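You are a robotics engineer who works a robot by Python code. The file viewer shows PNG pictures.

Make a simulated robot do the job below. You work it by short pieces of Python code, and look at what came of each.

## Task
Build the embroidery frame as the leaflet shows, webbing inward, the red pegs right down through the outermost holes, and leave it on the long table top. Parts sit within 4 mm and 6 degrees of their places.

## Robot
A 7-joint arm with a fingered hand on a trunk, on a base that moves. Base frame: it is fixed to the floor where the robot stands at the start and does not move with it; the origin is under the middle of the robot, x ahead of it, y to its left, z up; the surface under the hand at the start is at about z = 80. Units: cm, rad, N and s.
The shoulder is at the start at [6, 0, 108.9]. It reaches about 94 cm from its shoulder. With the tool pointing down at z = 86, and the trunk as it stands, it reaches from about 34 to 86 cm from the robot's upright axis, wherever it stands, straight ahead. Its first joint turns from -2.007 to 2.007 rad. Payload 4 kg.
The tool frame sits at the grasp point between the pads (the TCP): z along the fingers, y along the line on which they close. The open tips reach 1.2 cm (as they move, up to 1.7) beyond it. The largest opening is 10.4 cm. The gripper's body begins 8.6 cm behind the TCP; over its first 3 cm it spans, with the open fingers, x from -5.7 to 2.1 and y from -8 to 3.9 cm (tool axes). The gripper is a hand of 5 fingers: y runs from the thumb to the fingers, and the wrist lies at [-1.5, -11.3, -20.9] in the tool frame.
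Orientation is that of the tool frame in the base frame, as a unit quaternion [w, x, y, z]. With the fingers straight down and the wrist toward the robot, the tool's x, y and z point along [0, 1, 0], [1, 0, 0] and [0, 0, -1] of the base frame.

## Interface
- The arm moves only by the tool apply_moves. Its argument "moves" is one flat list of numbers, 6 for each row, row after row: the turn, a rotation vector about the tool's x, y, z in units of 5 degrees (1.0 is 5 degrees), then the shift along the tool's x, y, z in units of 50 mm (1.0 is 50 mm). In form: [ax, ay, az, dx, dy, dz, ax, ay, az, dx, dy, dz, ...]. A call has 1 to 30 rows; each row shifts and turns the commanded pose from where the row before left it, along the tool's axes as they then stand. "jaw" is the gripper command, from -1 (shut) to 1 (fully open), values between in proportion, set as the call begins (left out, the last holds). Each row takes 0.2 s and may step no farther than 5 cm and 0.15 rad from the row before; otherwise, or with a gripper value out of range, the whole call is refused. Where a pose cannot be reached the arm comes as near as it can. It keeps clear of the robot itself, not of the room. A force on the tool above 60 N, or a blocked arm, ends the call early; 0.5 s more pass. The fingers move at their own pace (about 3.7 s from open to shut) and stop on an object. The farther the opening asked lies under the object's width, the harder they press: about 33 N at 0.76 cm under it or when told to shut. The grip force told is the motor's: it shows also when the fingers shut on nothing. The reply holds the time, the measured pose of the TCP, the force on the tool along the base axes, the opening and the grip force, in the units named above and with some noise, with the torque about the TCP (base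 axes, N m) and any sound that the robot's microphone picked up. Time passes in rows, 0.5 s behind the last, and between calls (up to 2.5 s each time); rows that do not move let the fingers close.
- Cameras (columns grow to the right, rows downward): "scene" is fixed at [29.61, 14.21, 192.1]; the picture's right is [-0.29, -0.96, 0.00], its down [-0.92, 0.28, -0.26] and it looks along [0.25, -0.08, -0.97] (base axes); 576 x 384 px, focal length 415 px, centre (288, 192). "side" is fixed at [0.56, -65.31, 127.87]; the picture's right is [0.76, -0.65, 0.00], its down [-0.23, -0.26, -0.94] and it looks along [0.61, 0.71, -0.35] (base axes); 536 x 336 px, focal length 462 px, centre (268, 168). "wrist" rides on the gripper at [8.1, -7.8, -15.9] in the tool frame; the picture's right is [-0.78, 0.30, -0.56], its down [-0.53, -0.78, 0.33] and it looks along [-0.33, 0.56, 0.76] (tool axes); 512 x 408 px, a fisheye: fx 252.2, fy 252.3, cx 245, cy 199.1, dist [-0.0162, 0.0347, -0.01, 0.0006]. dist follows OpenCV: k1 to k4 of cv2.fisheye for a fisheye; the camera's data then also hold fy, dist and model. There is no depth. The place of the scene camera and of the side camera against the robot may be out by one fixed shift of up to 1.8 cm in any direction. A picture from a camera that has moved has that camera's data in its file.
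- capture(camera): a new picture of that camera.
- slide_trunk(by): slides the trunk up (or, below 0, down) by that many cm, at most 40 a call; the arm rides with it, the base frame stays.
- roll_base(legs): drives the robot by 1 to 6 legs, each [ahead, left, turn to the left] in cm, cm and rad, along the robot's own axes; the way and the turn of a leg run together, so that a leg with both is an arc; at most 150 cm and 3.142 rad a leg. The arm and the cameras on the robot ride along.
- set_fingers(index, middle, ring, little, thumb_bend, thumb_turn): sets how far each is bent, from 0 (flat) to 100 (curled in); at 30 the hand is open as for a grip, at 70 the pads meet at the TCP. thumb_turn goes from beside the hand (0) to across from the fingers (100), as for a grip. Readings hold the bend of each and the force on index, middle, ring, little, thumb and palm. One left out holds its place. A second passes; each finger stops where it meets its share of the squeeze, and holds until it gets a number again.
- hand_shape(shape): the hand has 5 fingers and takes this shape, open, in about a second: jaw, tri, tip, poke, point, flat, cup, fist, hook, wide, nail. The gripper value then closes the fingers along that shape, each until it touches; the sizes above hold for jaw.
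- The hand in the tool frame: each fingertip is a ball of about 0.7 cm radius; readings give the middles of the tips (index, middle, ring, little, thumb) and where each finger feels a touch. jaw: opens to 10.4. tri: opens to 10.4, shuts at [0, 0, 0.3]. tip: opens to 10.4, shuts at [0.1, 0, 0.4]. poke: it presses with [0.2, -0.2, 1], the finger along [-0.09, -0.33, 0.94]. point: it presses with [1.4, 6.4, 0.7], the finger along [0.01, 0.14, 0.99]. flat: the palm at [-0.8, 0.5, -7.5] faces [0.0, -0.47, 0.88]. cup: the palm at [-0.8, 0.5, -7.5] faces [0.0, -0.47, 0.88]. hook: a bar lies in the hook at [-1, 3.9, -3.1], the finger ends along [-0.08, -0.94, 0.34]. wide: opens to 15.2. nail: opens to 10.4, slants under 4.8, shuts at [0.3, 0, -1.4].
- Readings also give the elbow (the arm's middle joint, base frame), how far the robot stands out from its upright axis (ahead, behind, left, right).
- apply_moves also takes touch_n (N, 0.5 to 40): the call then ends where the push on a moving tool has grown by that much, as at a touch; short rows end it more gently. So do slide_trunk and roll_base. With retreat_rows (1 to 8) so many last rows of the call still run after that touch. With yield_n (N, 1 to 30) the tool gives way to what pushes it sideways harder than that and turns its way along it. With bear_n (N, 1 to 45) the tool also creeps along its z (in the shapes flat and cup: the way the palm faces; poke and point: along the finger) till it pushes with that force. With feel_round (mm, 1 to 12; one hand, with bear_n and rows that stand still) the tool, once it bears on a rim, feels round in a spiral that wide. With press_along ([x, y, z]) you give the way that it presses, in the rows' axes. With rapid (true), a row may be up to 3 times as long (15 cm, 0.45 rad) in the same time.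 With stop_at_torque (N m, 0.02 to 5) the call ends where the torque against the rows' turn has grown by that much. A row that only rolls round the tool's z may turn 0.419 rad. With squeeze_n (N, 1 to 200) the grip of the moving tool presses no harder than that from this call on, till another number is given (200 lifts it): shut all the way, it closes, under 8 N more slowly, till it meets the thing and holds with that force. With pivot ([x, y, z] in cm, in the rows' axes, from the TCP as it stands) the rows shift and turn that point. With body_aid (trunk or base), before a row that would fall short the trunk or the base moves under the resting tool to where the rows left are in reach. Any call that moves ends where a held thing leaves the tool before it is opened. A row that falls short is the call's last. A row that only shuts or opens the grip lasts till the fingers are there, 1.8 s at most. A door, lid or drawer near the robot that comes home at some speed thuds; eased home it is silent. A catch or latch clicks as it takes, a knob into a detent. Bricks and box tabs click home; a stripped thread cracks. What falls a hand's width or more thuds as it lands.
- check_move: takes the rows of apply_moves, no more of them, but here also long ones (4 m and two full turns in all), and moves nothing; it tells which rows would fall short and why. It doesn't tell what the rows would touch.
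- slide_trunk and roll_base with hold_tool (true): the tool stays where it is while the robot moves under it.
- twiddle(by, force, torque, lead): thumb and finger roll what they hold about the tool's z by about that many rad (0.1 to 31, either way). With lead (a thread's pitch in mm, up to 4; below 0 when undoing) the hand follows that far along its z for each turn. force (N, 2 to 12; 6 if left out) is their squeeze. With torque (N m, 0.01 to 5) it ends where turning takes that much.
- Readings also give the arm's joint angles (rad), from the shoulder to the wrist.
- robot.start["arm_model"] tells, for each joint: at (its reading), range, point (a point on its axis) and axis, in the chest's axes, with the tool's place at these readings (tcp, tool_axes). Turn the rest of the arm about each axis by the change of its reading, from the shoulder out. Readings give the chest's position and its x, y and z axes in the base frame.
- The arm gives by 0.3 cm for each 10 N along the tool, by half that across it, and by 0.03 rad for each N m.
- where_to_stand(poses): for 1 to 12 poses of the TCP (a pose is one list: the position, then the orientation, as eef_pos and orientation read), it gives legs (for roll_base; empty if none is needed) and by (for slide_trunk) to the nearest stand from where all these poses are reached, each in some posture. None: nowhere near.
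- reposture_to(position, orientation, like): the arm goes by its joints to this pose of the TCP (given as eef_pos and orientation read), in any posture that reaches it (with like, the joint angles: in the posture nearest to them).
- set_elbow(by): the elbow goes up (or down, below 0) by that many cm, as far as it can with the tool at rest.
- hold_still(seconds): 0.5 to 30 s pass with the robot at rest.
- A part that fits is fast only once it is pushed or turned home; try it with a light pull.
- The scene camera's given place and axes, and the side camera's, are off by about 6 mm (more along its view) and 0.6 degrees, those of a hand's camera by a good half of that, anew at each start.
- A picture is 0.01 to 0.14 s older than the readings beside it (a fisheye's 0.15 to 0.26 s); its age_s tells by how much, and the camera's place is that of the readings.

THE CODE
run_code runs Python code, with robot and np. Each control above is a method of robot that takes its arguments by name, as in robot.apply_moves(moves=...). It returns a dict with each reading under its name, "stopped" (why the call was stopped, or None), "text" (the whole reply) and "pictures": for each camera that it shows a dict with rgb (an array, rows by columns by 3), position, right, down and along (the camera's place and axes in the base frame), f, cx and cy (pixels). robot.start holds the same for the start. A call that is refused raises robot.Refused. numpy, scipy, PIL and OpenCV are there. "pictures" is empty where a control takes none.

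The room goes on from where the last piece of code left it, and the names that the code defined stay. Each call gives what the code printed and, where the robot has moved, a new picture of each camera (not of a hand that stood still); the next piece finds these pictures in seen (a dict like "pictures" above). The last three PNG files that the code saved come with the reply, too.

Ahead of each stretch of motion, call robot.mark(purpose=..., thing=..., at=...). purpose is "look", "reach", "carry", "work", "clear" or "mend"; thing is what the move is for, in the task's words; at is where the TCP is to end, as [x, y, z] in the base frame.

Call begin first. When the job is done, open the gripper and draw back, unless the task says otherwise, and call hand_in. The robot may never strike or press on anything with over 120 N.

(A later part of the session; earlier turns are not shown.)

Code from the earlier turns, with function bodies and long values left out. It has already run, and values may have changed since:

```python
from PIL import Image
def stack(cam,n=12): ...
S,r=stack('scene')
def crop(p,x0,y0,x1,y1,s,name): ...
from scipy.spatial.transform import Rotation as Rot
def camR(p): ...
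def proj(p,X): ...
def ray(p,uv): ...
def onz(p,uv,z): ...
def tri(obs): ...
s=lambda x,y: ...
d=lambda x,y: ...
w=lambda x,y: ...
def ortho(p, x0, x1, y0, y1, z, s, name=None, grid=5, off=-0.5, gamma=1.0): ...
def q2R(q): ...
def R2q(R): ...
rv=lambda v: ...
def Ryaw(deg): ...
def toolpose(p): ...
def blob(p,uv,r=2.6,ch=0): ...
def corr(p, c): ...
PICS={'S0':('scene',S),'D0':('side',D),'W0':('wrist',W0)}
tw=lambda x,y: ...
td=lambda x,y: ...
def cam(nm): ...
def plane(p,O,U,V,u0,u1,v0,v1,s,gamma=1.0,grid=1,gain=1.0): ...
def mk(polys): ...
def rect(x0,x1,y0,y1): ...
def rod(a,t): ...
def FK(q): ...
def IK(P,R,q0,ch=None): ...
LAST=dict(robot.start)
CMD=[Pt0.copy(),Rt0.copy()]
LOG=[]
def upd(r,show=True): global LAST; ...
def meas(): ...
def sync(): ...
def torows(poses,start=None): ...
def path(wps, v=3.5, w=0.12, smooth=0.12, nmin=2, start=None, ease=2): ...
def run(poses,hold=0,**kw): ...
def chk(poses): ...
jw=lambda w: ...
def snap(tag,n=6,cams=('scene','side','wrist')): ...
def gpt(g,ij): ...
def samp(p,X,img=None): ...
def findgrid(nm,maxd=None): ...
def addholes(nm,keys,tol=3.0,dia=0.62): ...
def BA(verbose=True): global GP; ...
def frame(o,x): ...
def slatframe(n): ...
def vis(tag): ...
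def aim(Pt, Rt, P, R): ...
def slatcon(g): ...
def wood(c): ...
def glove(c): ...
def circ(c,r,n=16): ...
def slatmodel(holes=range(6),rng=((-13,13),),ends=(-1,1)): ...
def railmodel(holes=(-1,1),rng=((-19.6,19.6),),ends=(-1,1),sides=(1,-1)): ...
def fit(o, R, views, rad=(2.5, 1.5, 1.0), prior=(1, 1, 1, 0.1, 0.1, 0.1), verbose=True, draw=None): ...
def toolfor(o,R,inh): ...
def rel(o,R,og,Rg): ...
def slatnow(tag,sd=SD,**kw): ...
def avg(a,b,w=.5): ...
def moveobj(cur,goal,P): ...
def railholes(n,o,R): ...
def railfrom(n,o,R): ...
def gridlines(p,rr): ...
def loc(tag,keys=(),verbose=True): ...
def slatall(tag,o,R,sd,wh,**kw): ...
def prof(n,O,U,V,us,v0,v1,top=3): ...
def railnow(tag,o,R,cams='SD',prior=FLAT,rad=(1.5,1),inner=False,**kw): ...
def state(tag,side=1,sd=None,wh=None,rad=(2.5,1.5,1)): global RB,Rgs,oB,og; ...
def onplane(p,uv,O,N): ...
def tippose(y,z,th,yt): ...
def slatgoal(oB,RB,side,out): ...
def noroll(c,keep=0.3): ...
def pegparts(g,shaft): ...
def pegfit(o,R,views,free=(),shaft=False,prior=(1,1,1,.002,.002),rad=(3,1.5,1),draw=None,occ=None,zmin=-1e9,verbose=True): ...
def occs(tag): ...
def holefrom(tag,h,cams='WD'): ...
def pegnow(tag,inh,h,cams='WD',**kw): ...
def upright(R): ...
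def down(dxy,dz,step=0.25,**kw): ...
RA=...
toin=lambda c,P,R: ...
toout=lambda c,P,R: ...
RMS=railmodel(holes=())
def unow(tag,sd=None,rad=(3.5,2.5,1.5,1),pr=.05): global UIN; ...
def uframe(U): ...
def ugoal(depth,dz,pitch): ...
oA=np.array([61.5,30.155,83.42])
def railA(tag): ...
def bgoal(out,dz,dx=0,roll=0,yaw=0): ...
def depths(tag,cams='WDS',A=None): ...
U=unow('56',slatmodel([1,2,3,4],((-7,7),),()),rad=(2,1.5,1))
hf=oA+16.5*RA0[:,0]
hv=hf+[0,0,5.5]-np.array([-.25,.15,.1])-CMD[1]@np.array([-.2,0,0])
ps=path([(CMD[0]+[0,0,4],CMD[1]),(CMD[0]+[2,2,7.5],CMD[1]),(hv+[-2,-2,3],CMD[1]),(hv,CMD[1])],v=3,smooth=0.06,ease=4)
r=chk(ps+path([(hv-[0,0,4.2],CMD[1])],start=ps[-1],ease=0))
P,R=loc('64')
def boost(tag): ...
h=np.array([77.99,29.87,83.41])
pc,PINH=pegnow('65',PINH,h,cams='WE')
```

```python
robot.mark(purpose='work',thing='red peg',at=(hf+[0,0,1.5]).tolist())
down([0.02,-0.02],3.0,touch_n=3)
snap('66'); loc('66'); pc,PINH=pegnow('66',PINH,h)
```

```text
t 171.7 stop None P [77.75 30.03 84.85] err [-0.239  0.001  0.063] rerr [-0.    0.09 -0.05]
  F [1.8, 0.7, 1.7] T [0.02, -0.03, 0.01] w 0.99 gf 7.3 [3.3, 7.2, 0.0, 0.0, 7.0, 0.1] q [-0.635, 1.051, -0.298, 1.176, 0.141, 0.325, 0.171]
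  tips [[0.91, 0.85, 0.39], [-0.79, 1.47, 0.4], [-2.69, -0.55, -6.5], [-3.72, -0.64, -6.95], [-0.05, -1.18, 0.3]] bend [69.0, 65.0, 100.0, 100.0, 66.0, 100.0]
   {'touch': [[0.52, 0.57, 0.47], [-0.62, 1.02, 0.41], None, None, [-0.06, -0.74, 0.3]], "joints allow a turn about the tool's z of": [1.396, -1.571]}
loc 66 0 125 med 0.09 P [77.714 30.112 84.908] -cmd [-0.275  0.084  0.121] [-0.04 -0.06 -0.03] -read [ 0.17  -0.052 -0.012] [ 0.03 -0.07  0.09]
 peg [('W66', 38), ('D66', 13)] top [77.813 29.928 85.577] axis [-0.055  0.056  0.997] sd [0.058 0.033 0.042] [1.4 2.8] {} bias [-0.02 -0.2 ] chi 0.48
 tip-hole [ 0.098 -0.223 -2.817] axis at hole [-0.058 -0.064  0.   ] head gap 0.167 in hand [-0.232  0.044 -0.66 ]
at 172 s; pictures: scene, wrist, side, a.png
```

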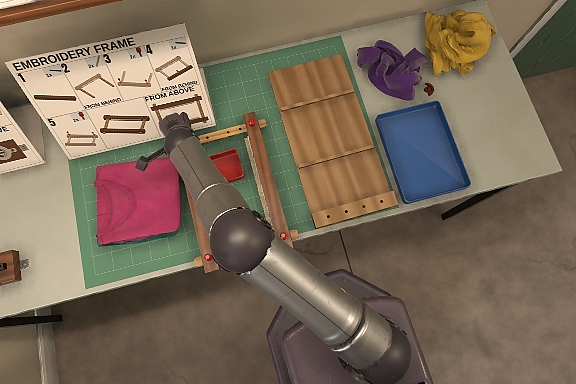

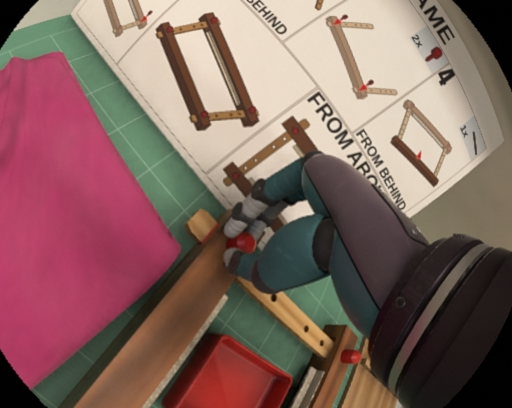

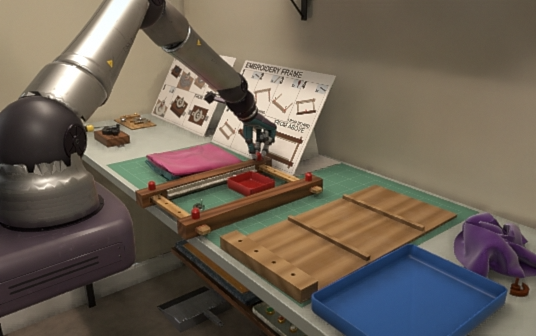

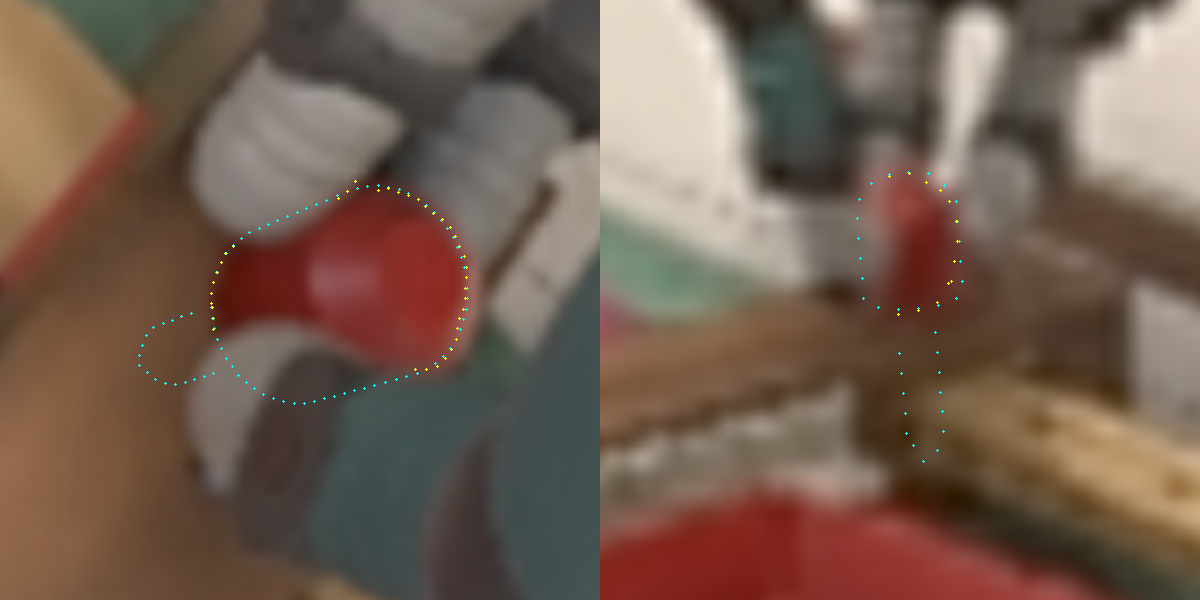

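```python
down([0.08,0.0],0.24,step=0.08,touch_n=5)
robot.mark(purpose='clear',thing='embroidery frame',at=[58.0,-6.0,103.0])
run([],hold=1,jaw=jw(3.2))
ps=path([(CMD[0]+[-0.5,0,5],CMD[1]),((58,-6,103),Ryaw(25))],v=3.2,smooth=0.1,ease=4)
r=chk(ps); assert 'every row' in r['text']
run(ps,jaw=1.0)
snap('67',n=10); loc('67')
oA2,RA2=fit(oA,RA,{c+'67':RMS for c in 'SDW'},prior=(1,1,.1,.01,.01,.1)); RA2=RA2@rv([0,0,np.pi])
oB2,RB2=fit(np.r_[U[0][0][:2],83.42],frame(oA,U[0][1][:,0]*[1,1,0])[1],{c+'67':RMS for c in 'SDW'},prior=(1,1,.1,.01,.01,.1))
print('A',oA2,'B',oB2,'B in A',RA2.T@(oB2-oA2),np.degrees(Rot.from_matrix(RA2.T@RB2).as_rotvec()))
depths('67',A=(oA2,RA2))
for nm,o_,R_ in(('A',oA2,RA2),('B',oB2,RB2)):
    for s_ in(-1,1):
        t=o_+16.5*s_*R_[:,0]+[0,0,2]; k=pegfit(t,np.eye(3),['W67','D67','S67'],prior=(.08,.08,1,.002,.002),verbose=False); print(nm,s_,k[0]-t)
crop(PICS['S67'][1],90,95,340,290,5,'a.png'); crop(PICS['D67'][1],130,140,335,245,7,'b.png')
df=np.abs(PICS['S67'][1]['rgb']-S['rgb']).max(2); Image.fromarray(np.clip(df*4,0,255).astype(np.uint8)).resize((1152,768)).save('c.png')
print([ (l['clock'],l['stopped'],[k for k in l if 'sound' in k or 'heard' in k]) for l in LOG if l['stopped'] or any('sound' in k or 'heard' in k for k in l)])
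```

```text
t 172.5 stop None P [77.79 30.1  84.78] err [-0.279  0.071  0.233] rerr [-0.    0.09 -0.05]
  F [-0.4, 0.9, 1.7] T [0.01, -0.01, 0.02] w 0.99 gf 8.1 [2.7, 6.2, 0.0, 0.0, 8.0, 0.0] q [-0.63, 1.058, -0.297, 1.166, 0.141, 0.326, 0.169]
  tips [[0.83, 0.86, 0.4], [-0.79, 1.47, 0.4], [-2.69, -0.55, -6.5], [-3.72, -0.64, -6.95], [0.01, -1.3, 0.27]] bend [69.0, 65.0, 100.0, 100.0, 66.0, 100.0]
   {'touch': [[0.45, 0.6, 0.41], [-0.65, 1.06, 0.31], None, None, [-0.03, -0.71, 0.25]], "joints allow a turn about the tool's z of": [1.396, -1.396]}
t 174.1 stop None P [77.93 29.98 84.54] err [-0.139 -0.049 -0.007] rerr [-0.    0.09 -0.05]
  F [0.4, 0.0, 0.1] T [0.02, -0.06, -0.05] w 3.35 gf 8.0 [0.0, 0.1, 0.0, 0.0, 0.0, 0.1] q [-0.63, 1.061, -0.297, 1.164, 0.141, 0.326, 0.169]
  tips [[0.9, 2.67, 0.28], [-0.91, 1.93, 0.36], [-2.53, -0.62, -5.84], [-3.62, -0.79, -6.41], [0.13, -1.7, 0.1]] bend [55.0, 61.0, 97.0, 97.0, 60.0, 100.0]
   {'mean force': [-0.3, 0.09, 1.15], "joints allow a turn about the tool's z of": [1.396, -1.396]}
20 every row is in reach
fingertips at the last pose, as now bent (base frame): [[59.8, -4.1, 102.7], [59.9, -5.9, 102.7], [58.1, -8.5, 108.8], [58.5, -9.6, 109.4], [56.1, -6.6, 102.9]]
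t 179.1 stop None P [ 57.66  -6.13 103.04] err [-0.34 -0.13  0.04] rerr [0.03 0.25 0.  ]
  F [0.2, -0.3, 0.2] T [-0.02, 0.02, 0.0] w 10.28 gf 0.1 [0.1, 0.1, 0.0, 0.1, 0.1, 0.0] q [0.915, 0.206, 0.62, 1.983, 0.586, 0.59, -1.196]
  tips [[0.76, 5.7, 0.26], [-0.89, 5.9, 0.37], [-2.51, -0.7, -5.64], [-3.59, -0.82, -6.24], [-0.09, -5.98, 0.18]] bend [31.0, 30.0, 95.0, 96.0, 33.0, 97.0]
   {"joints allow a turn about the tool's z of": [0.349, -2.967]}
loc 67 0 464 med 0.08 P [ 57.641  -5.988 103.151] -cmd [-0.359  0.012  0.151] [-0.04  0.37 -0.09] -read [ 0.015  0.086 -0.053] [-0.02  0.11 -0.05]
 fit [('S67', 114), ('D67', 88), ('W67', 77)] d [0.098 0.039 0.03 ] [-0.21 -0.03 -0.09] sd [0.028 0.018 0.02 ] [0.55 0.07 0.07] bias [ 0.    0.11 -0.    0.21  0.    0.02] chi 0.32
 fit [('S67', 109), ('D67', 111), ('W67', 114)] d [-0.023 -0.048 -0.028] [0.13 0.05 0.05] sd [0.021 0.012 0.019] [0.52 0.06 0.04] bias [ 0.    0.04 -0.    0.08  0.    0.05] chi 0.19
A [61.402 30.118 83.45 ] B [61.155 10.195 83.392] B in A [  0.104 -19.924   0.032] [-0.133  0.005 -0.219]
 slat -1 WDS hole off [ 0.052  0.075 -1.343]
 slat -1 S hole off [ 0.044  0.079 -1.342]
 slat 1 WDS hole off [ 0.021 -0.003 -1.31 ]
 slat 1 S hole off [-0.006 -0.003 -1.319]
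A -1 [ 0.081  0.044 -0.036]
A 1 [ 0.099  0.061 -0.051]
B -1 [-0.003 -0.039 -0.006]
B 1 [-0.003 -0.041  0.018]
[]
at 179 s; pictures: scene, wrist, side, a.png, b.png, c.png
```

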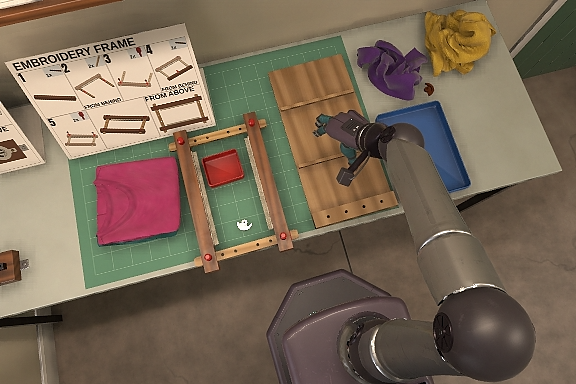

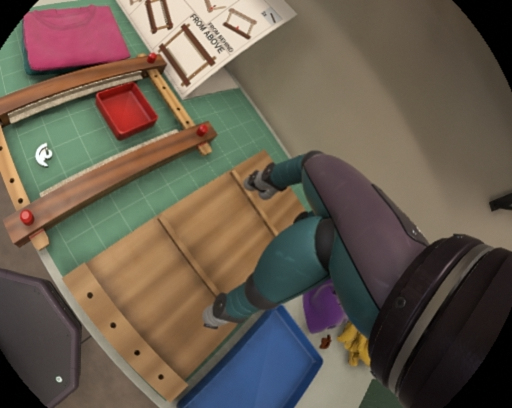

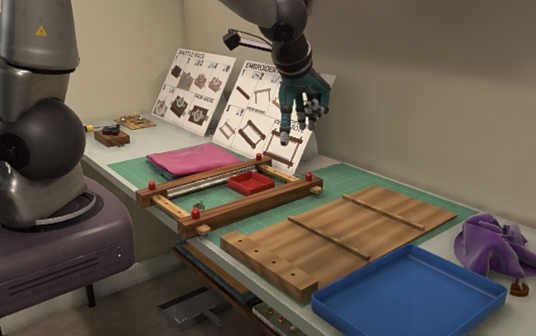

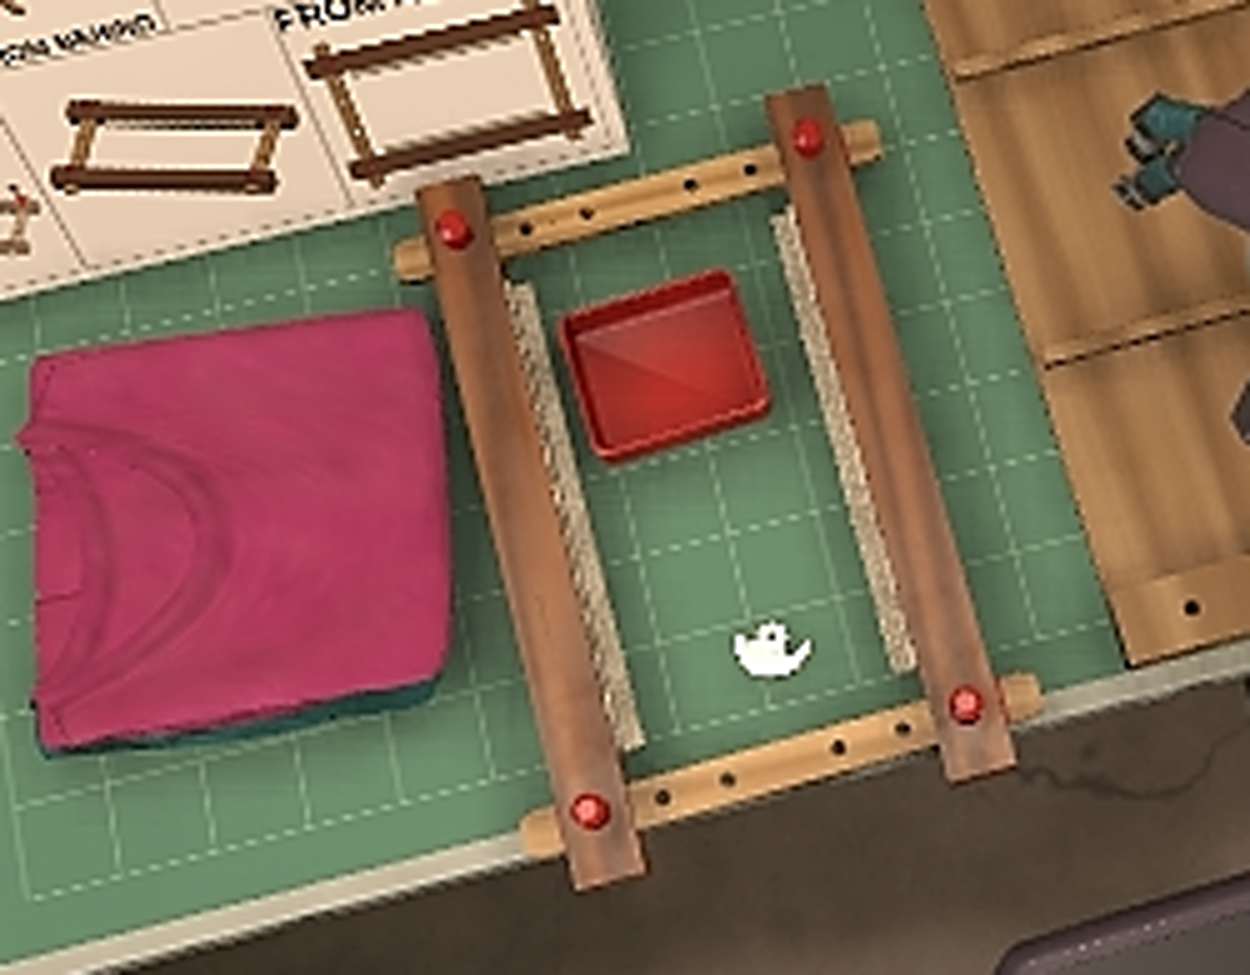

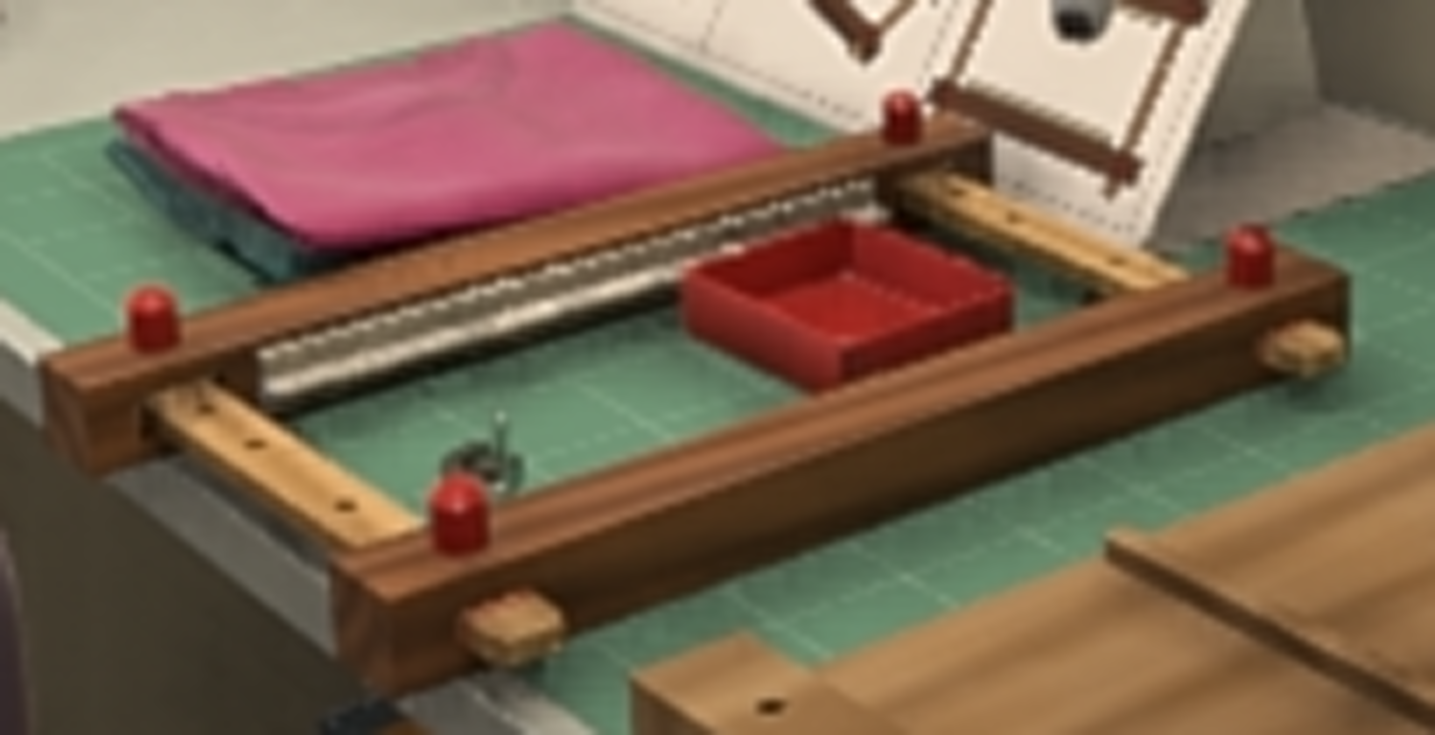

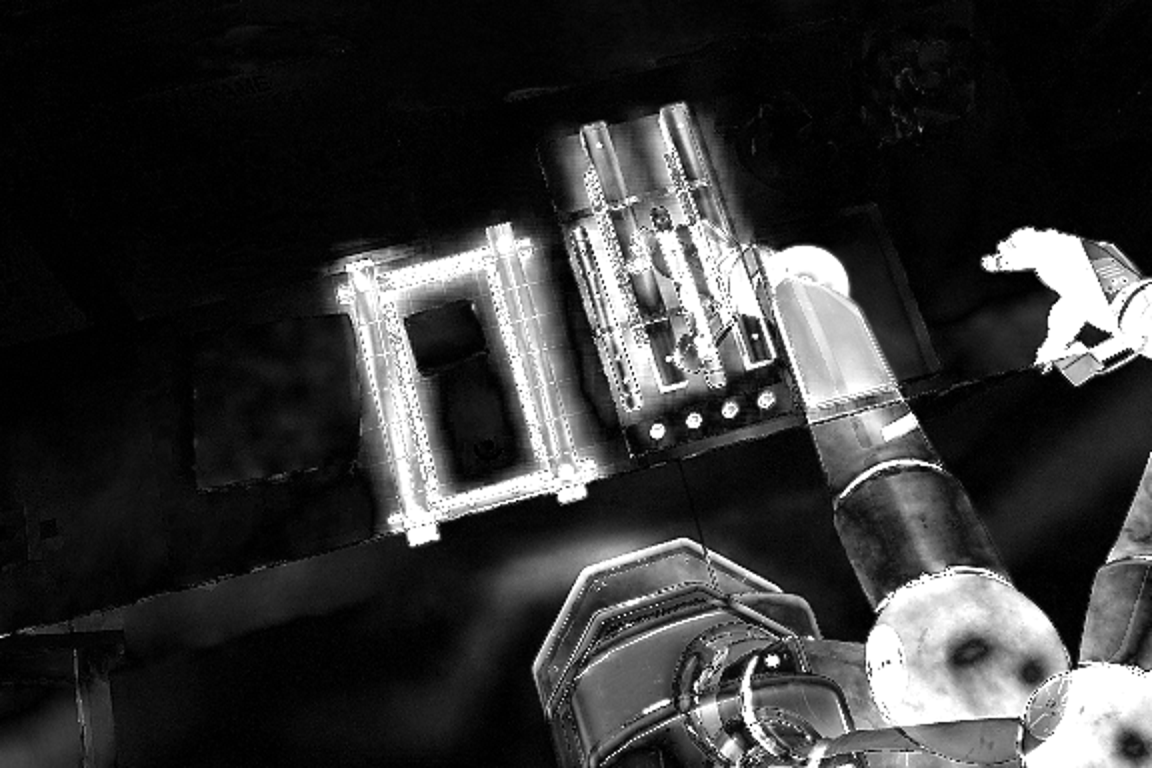

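Request:
hand_in()

```text
Handed in.
```

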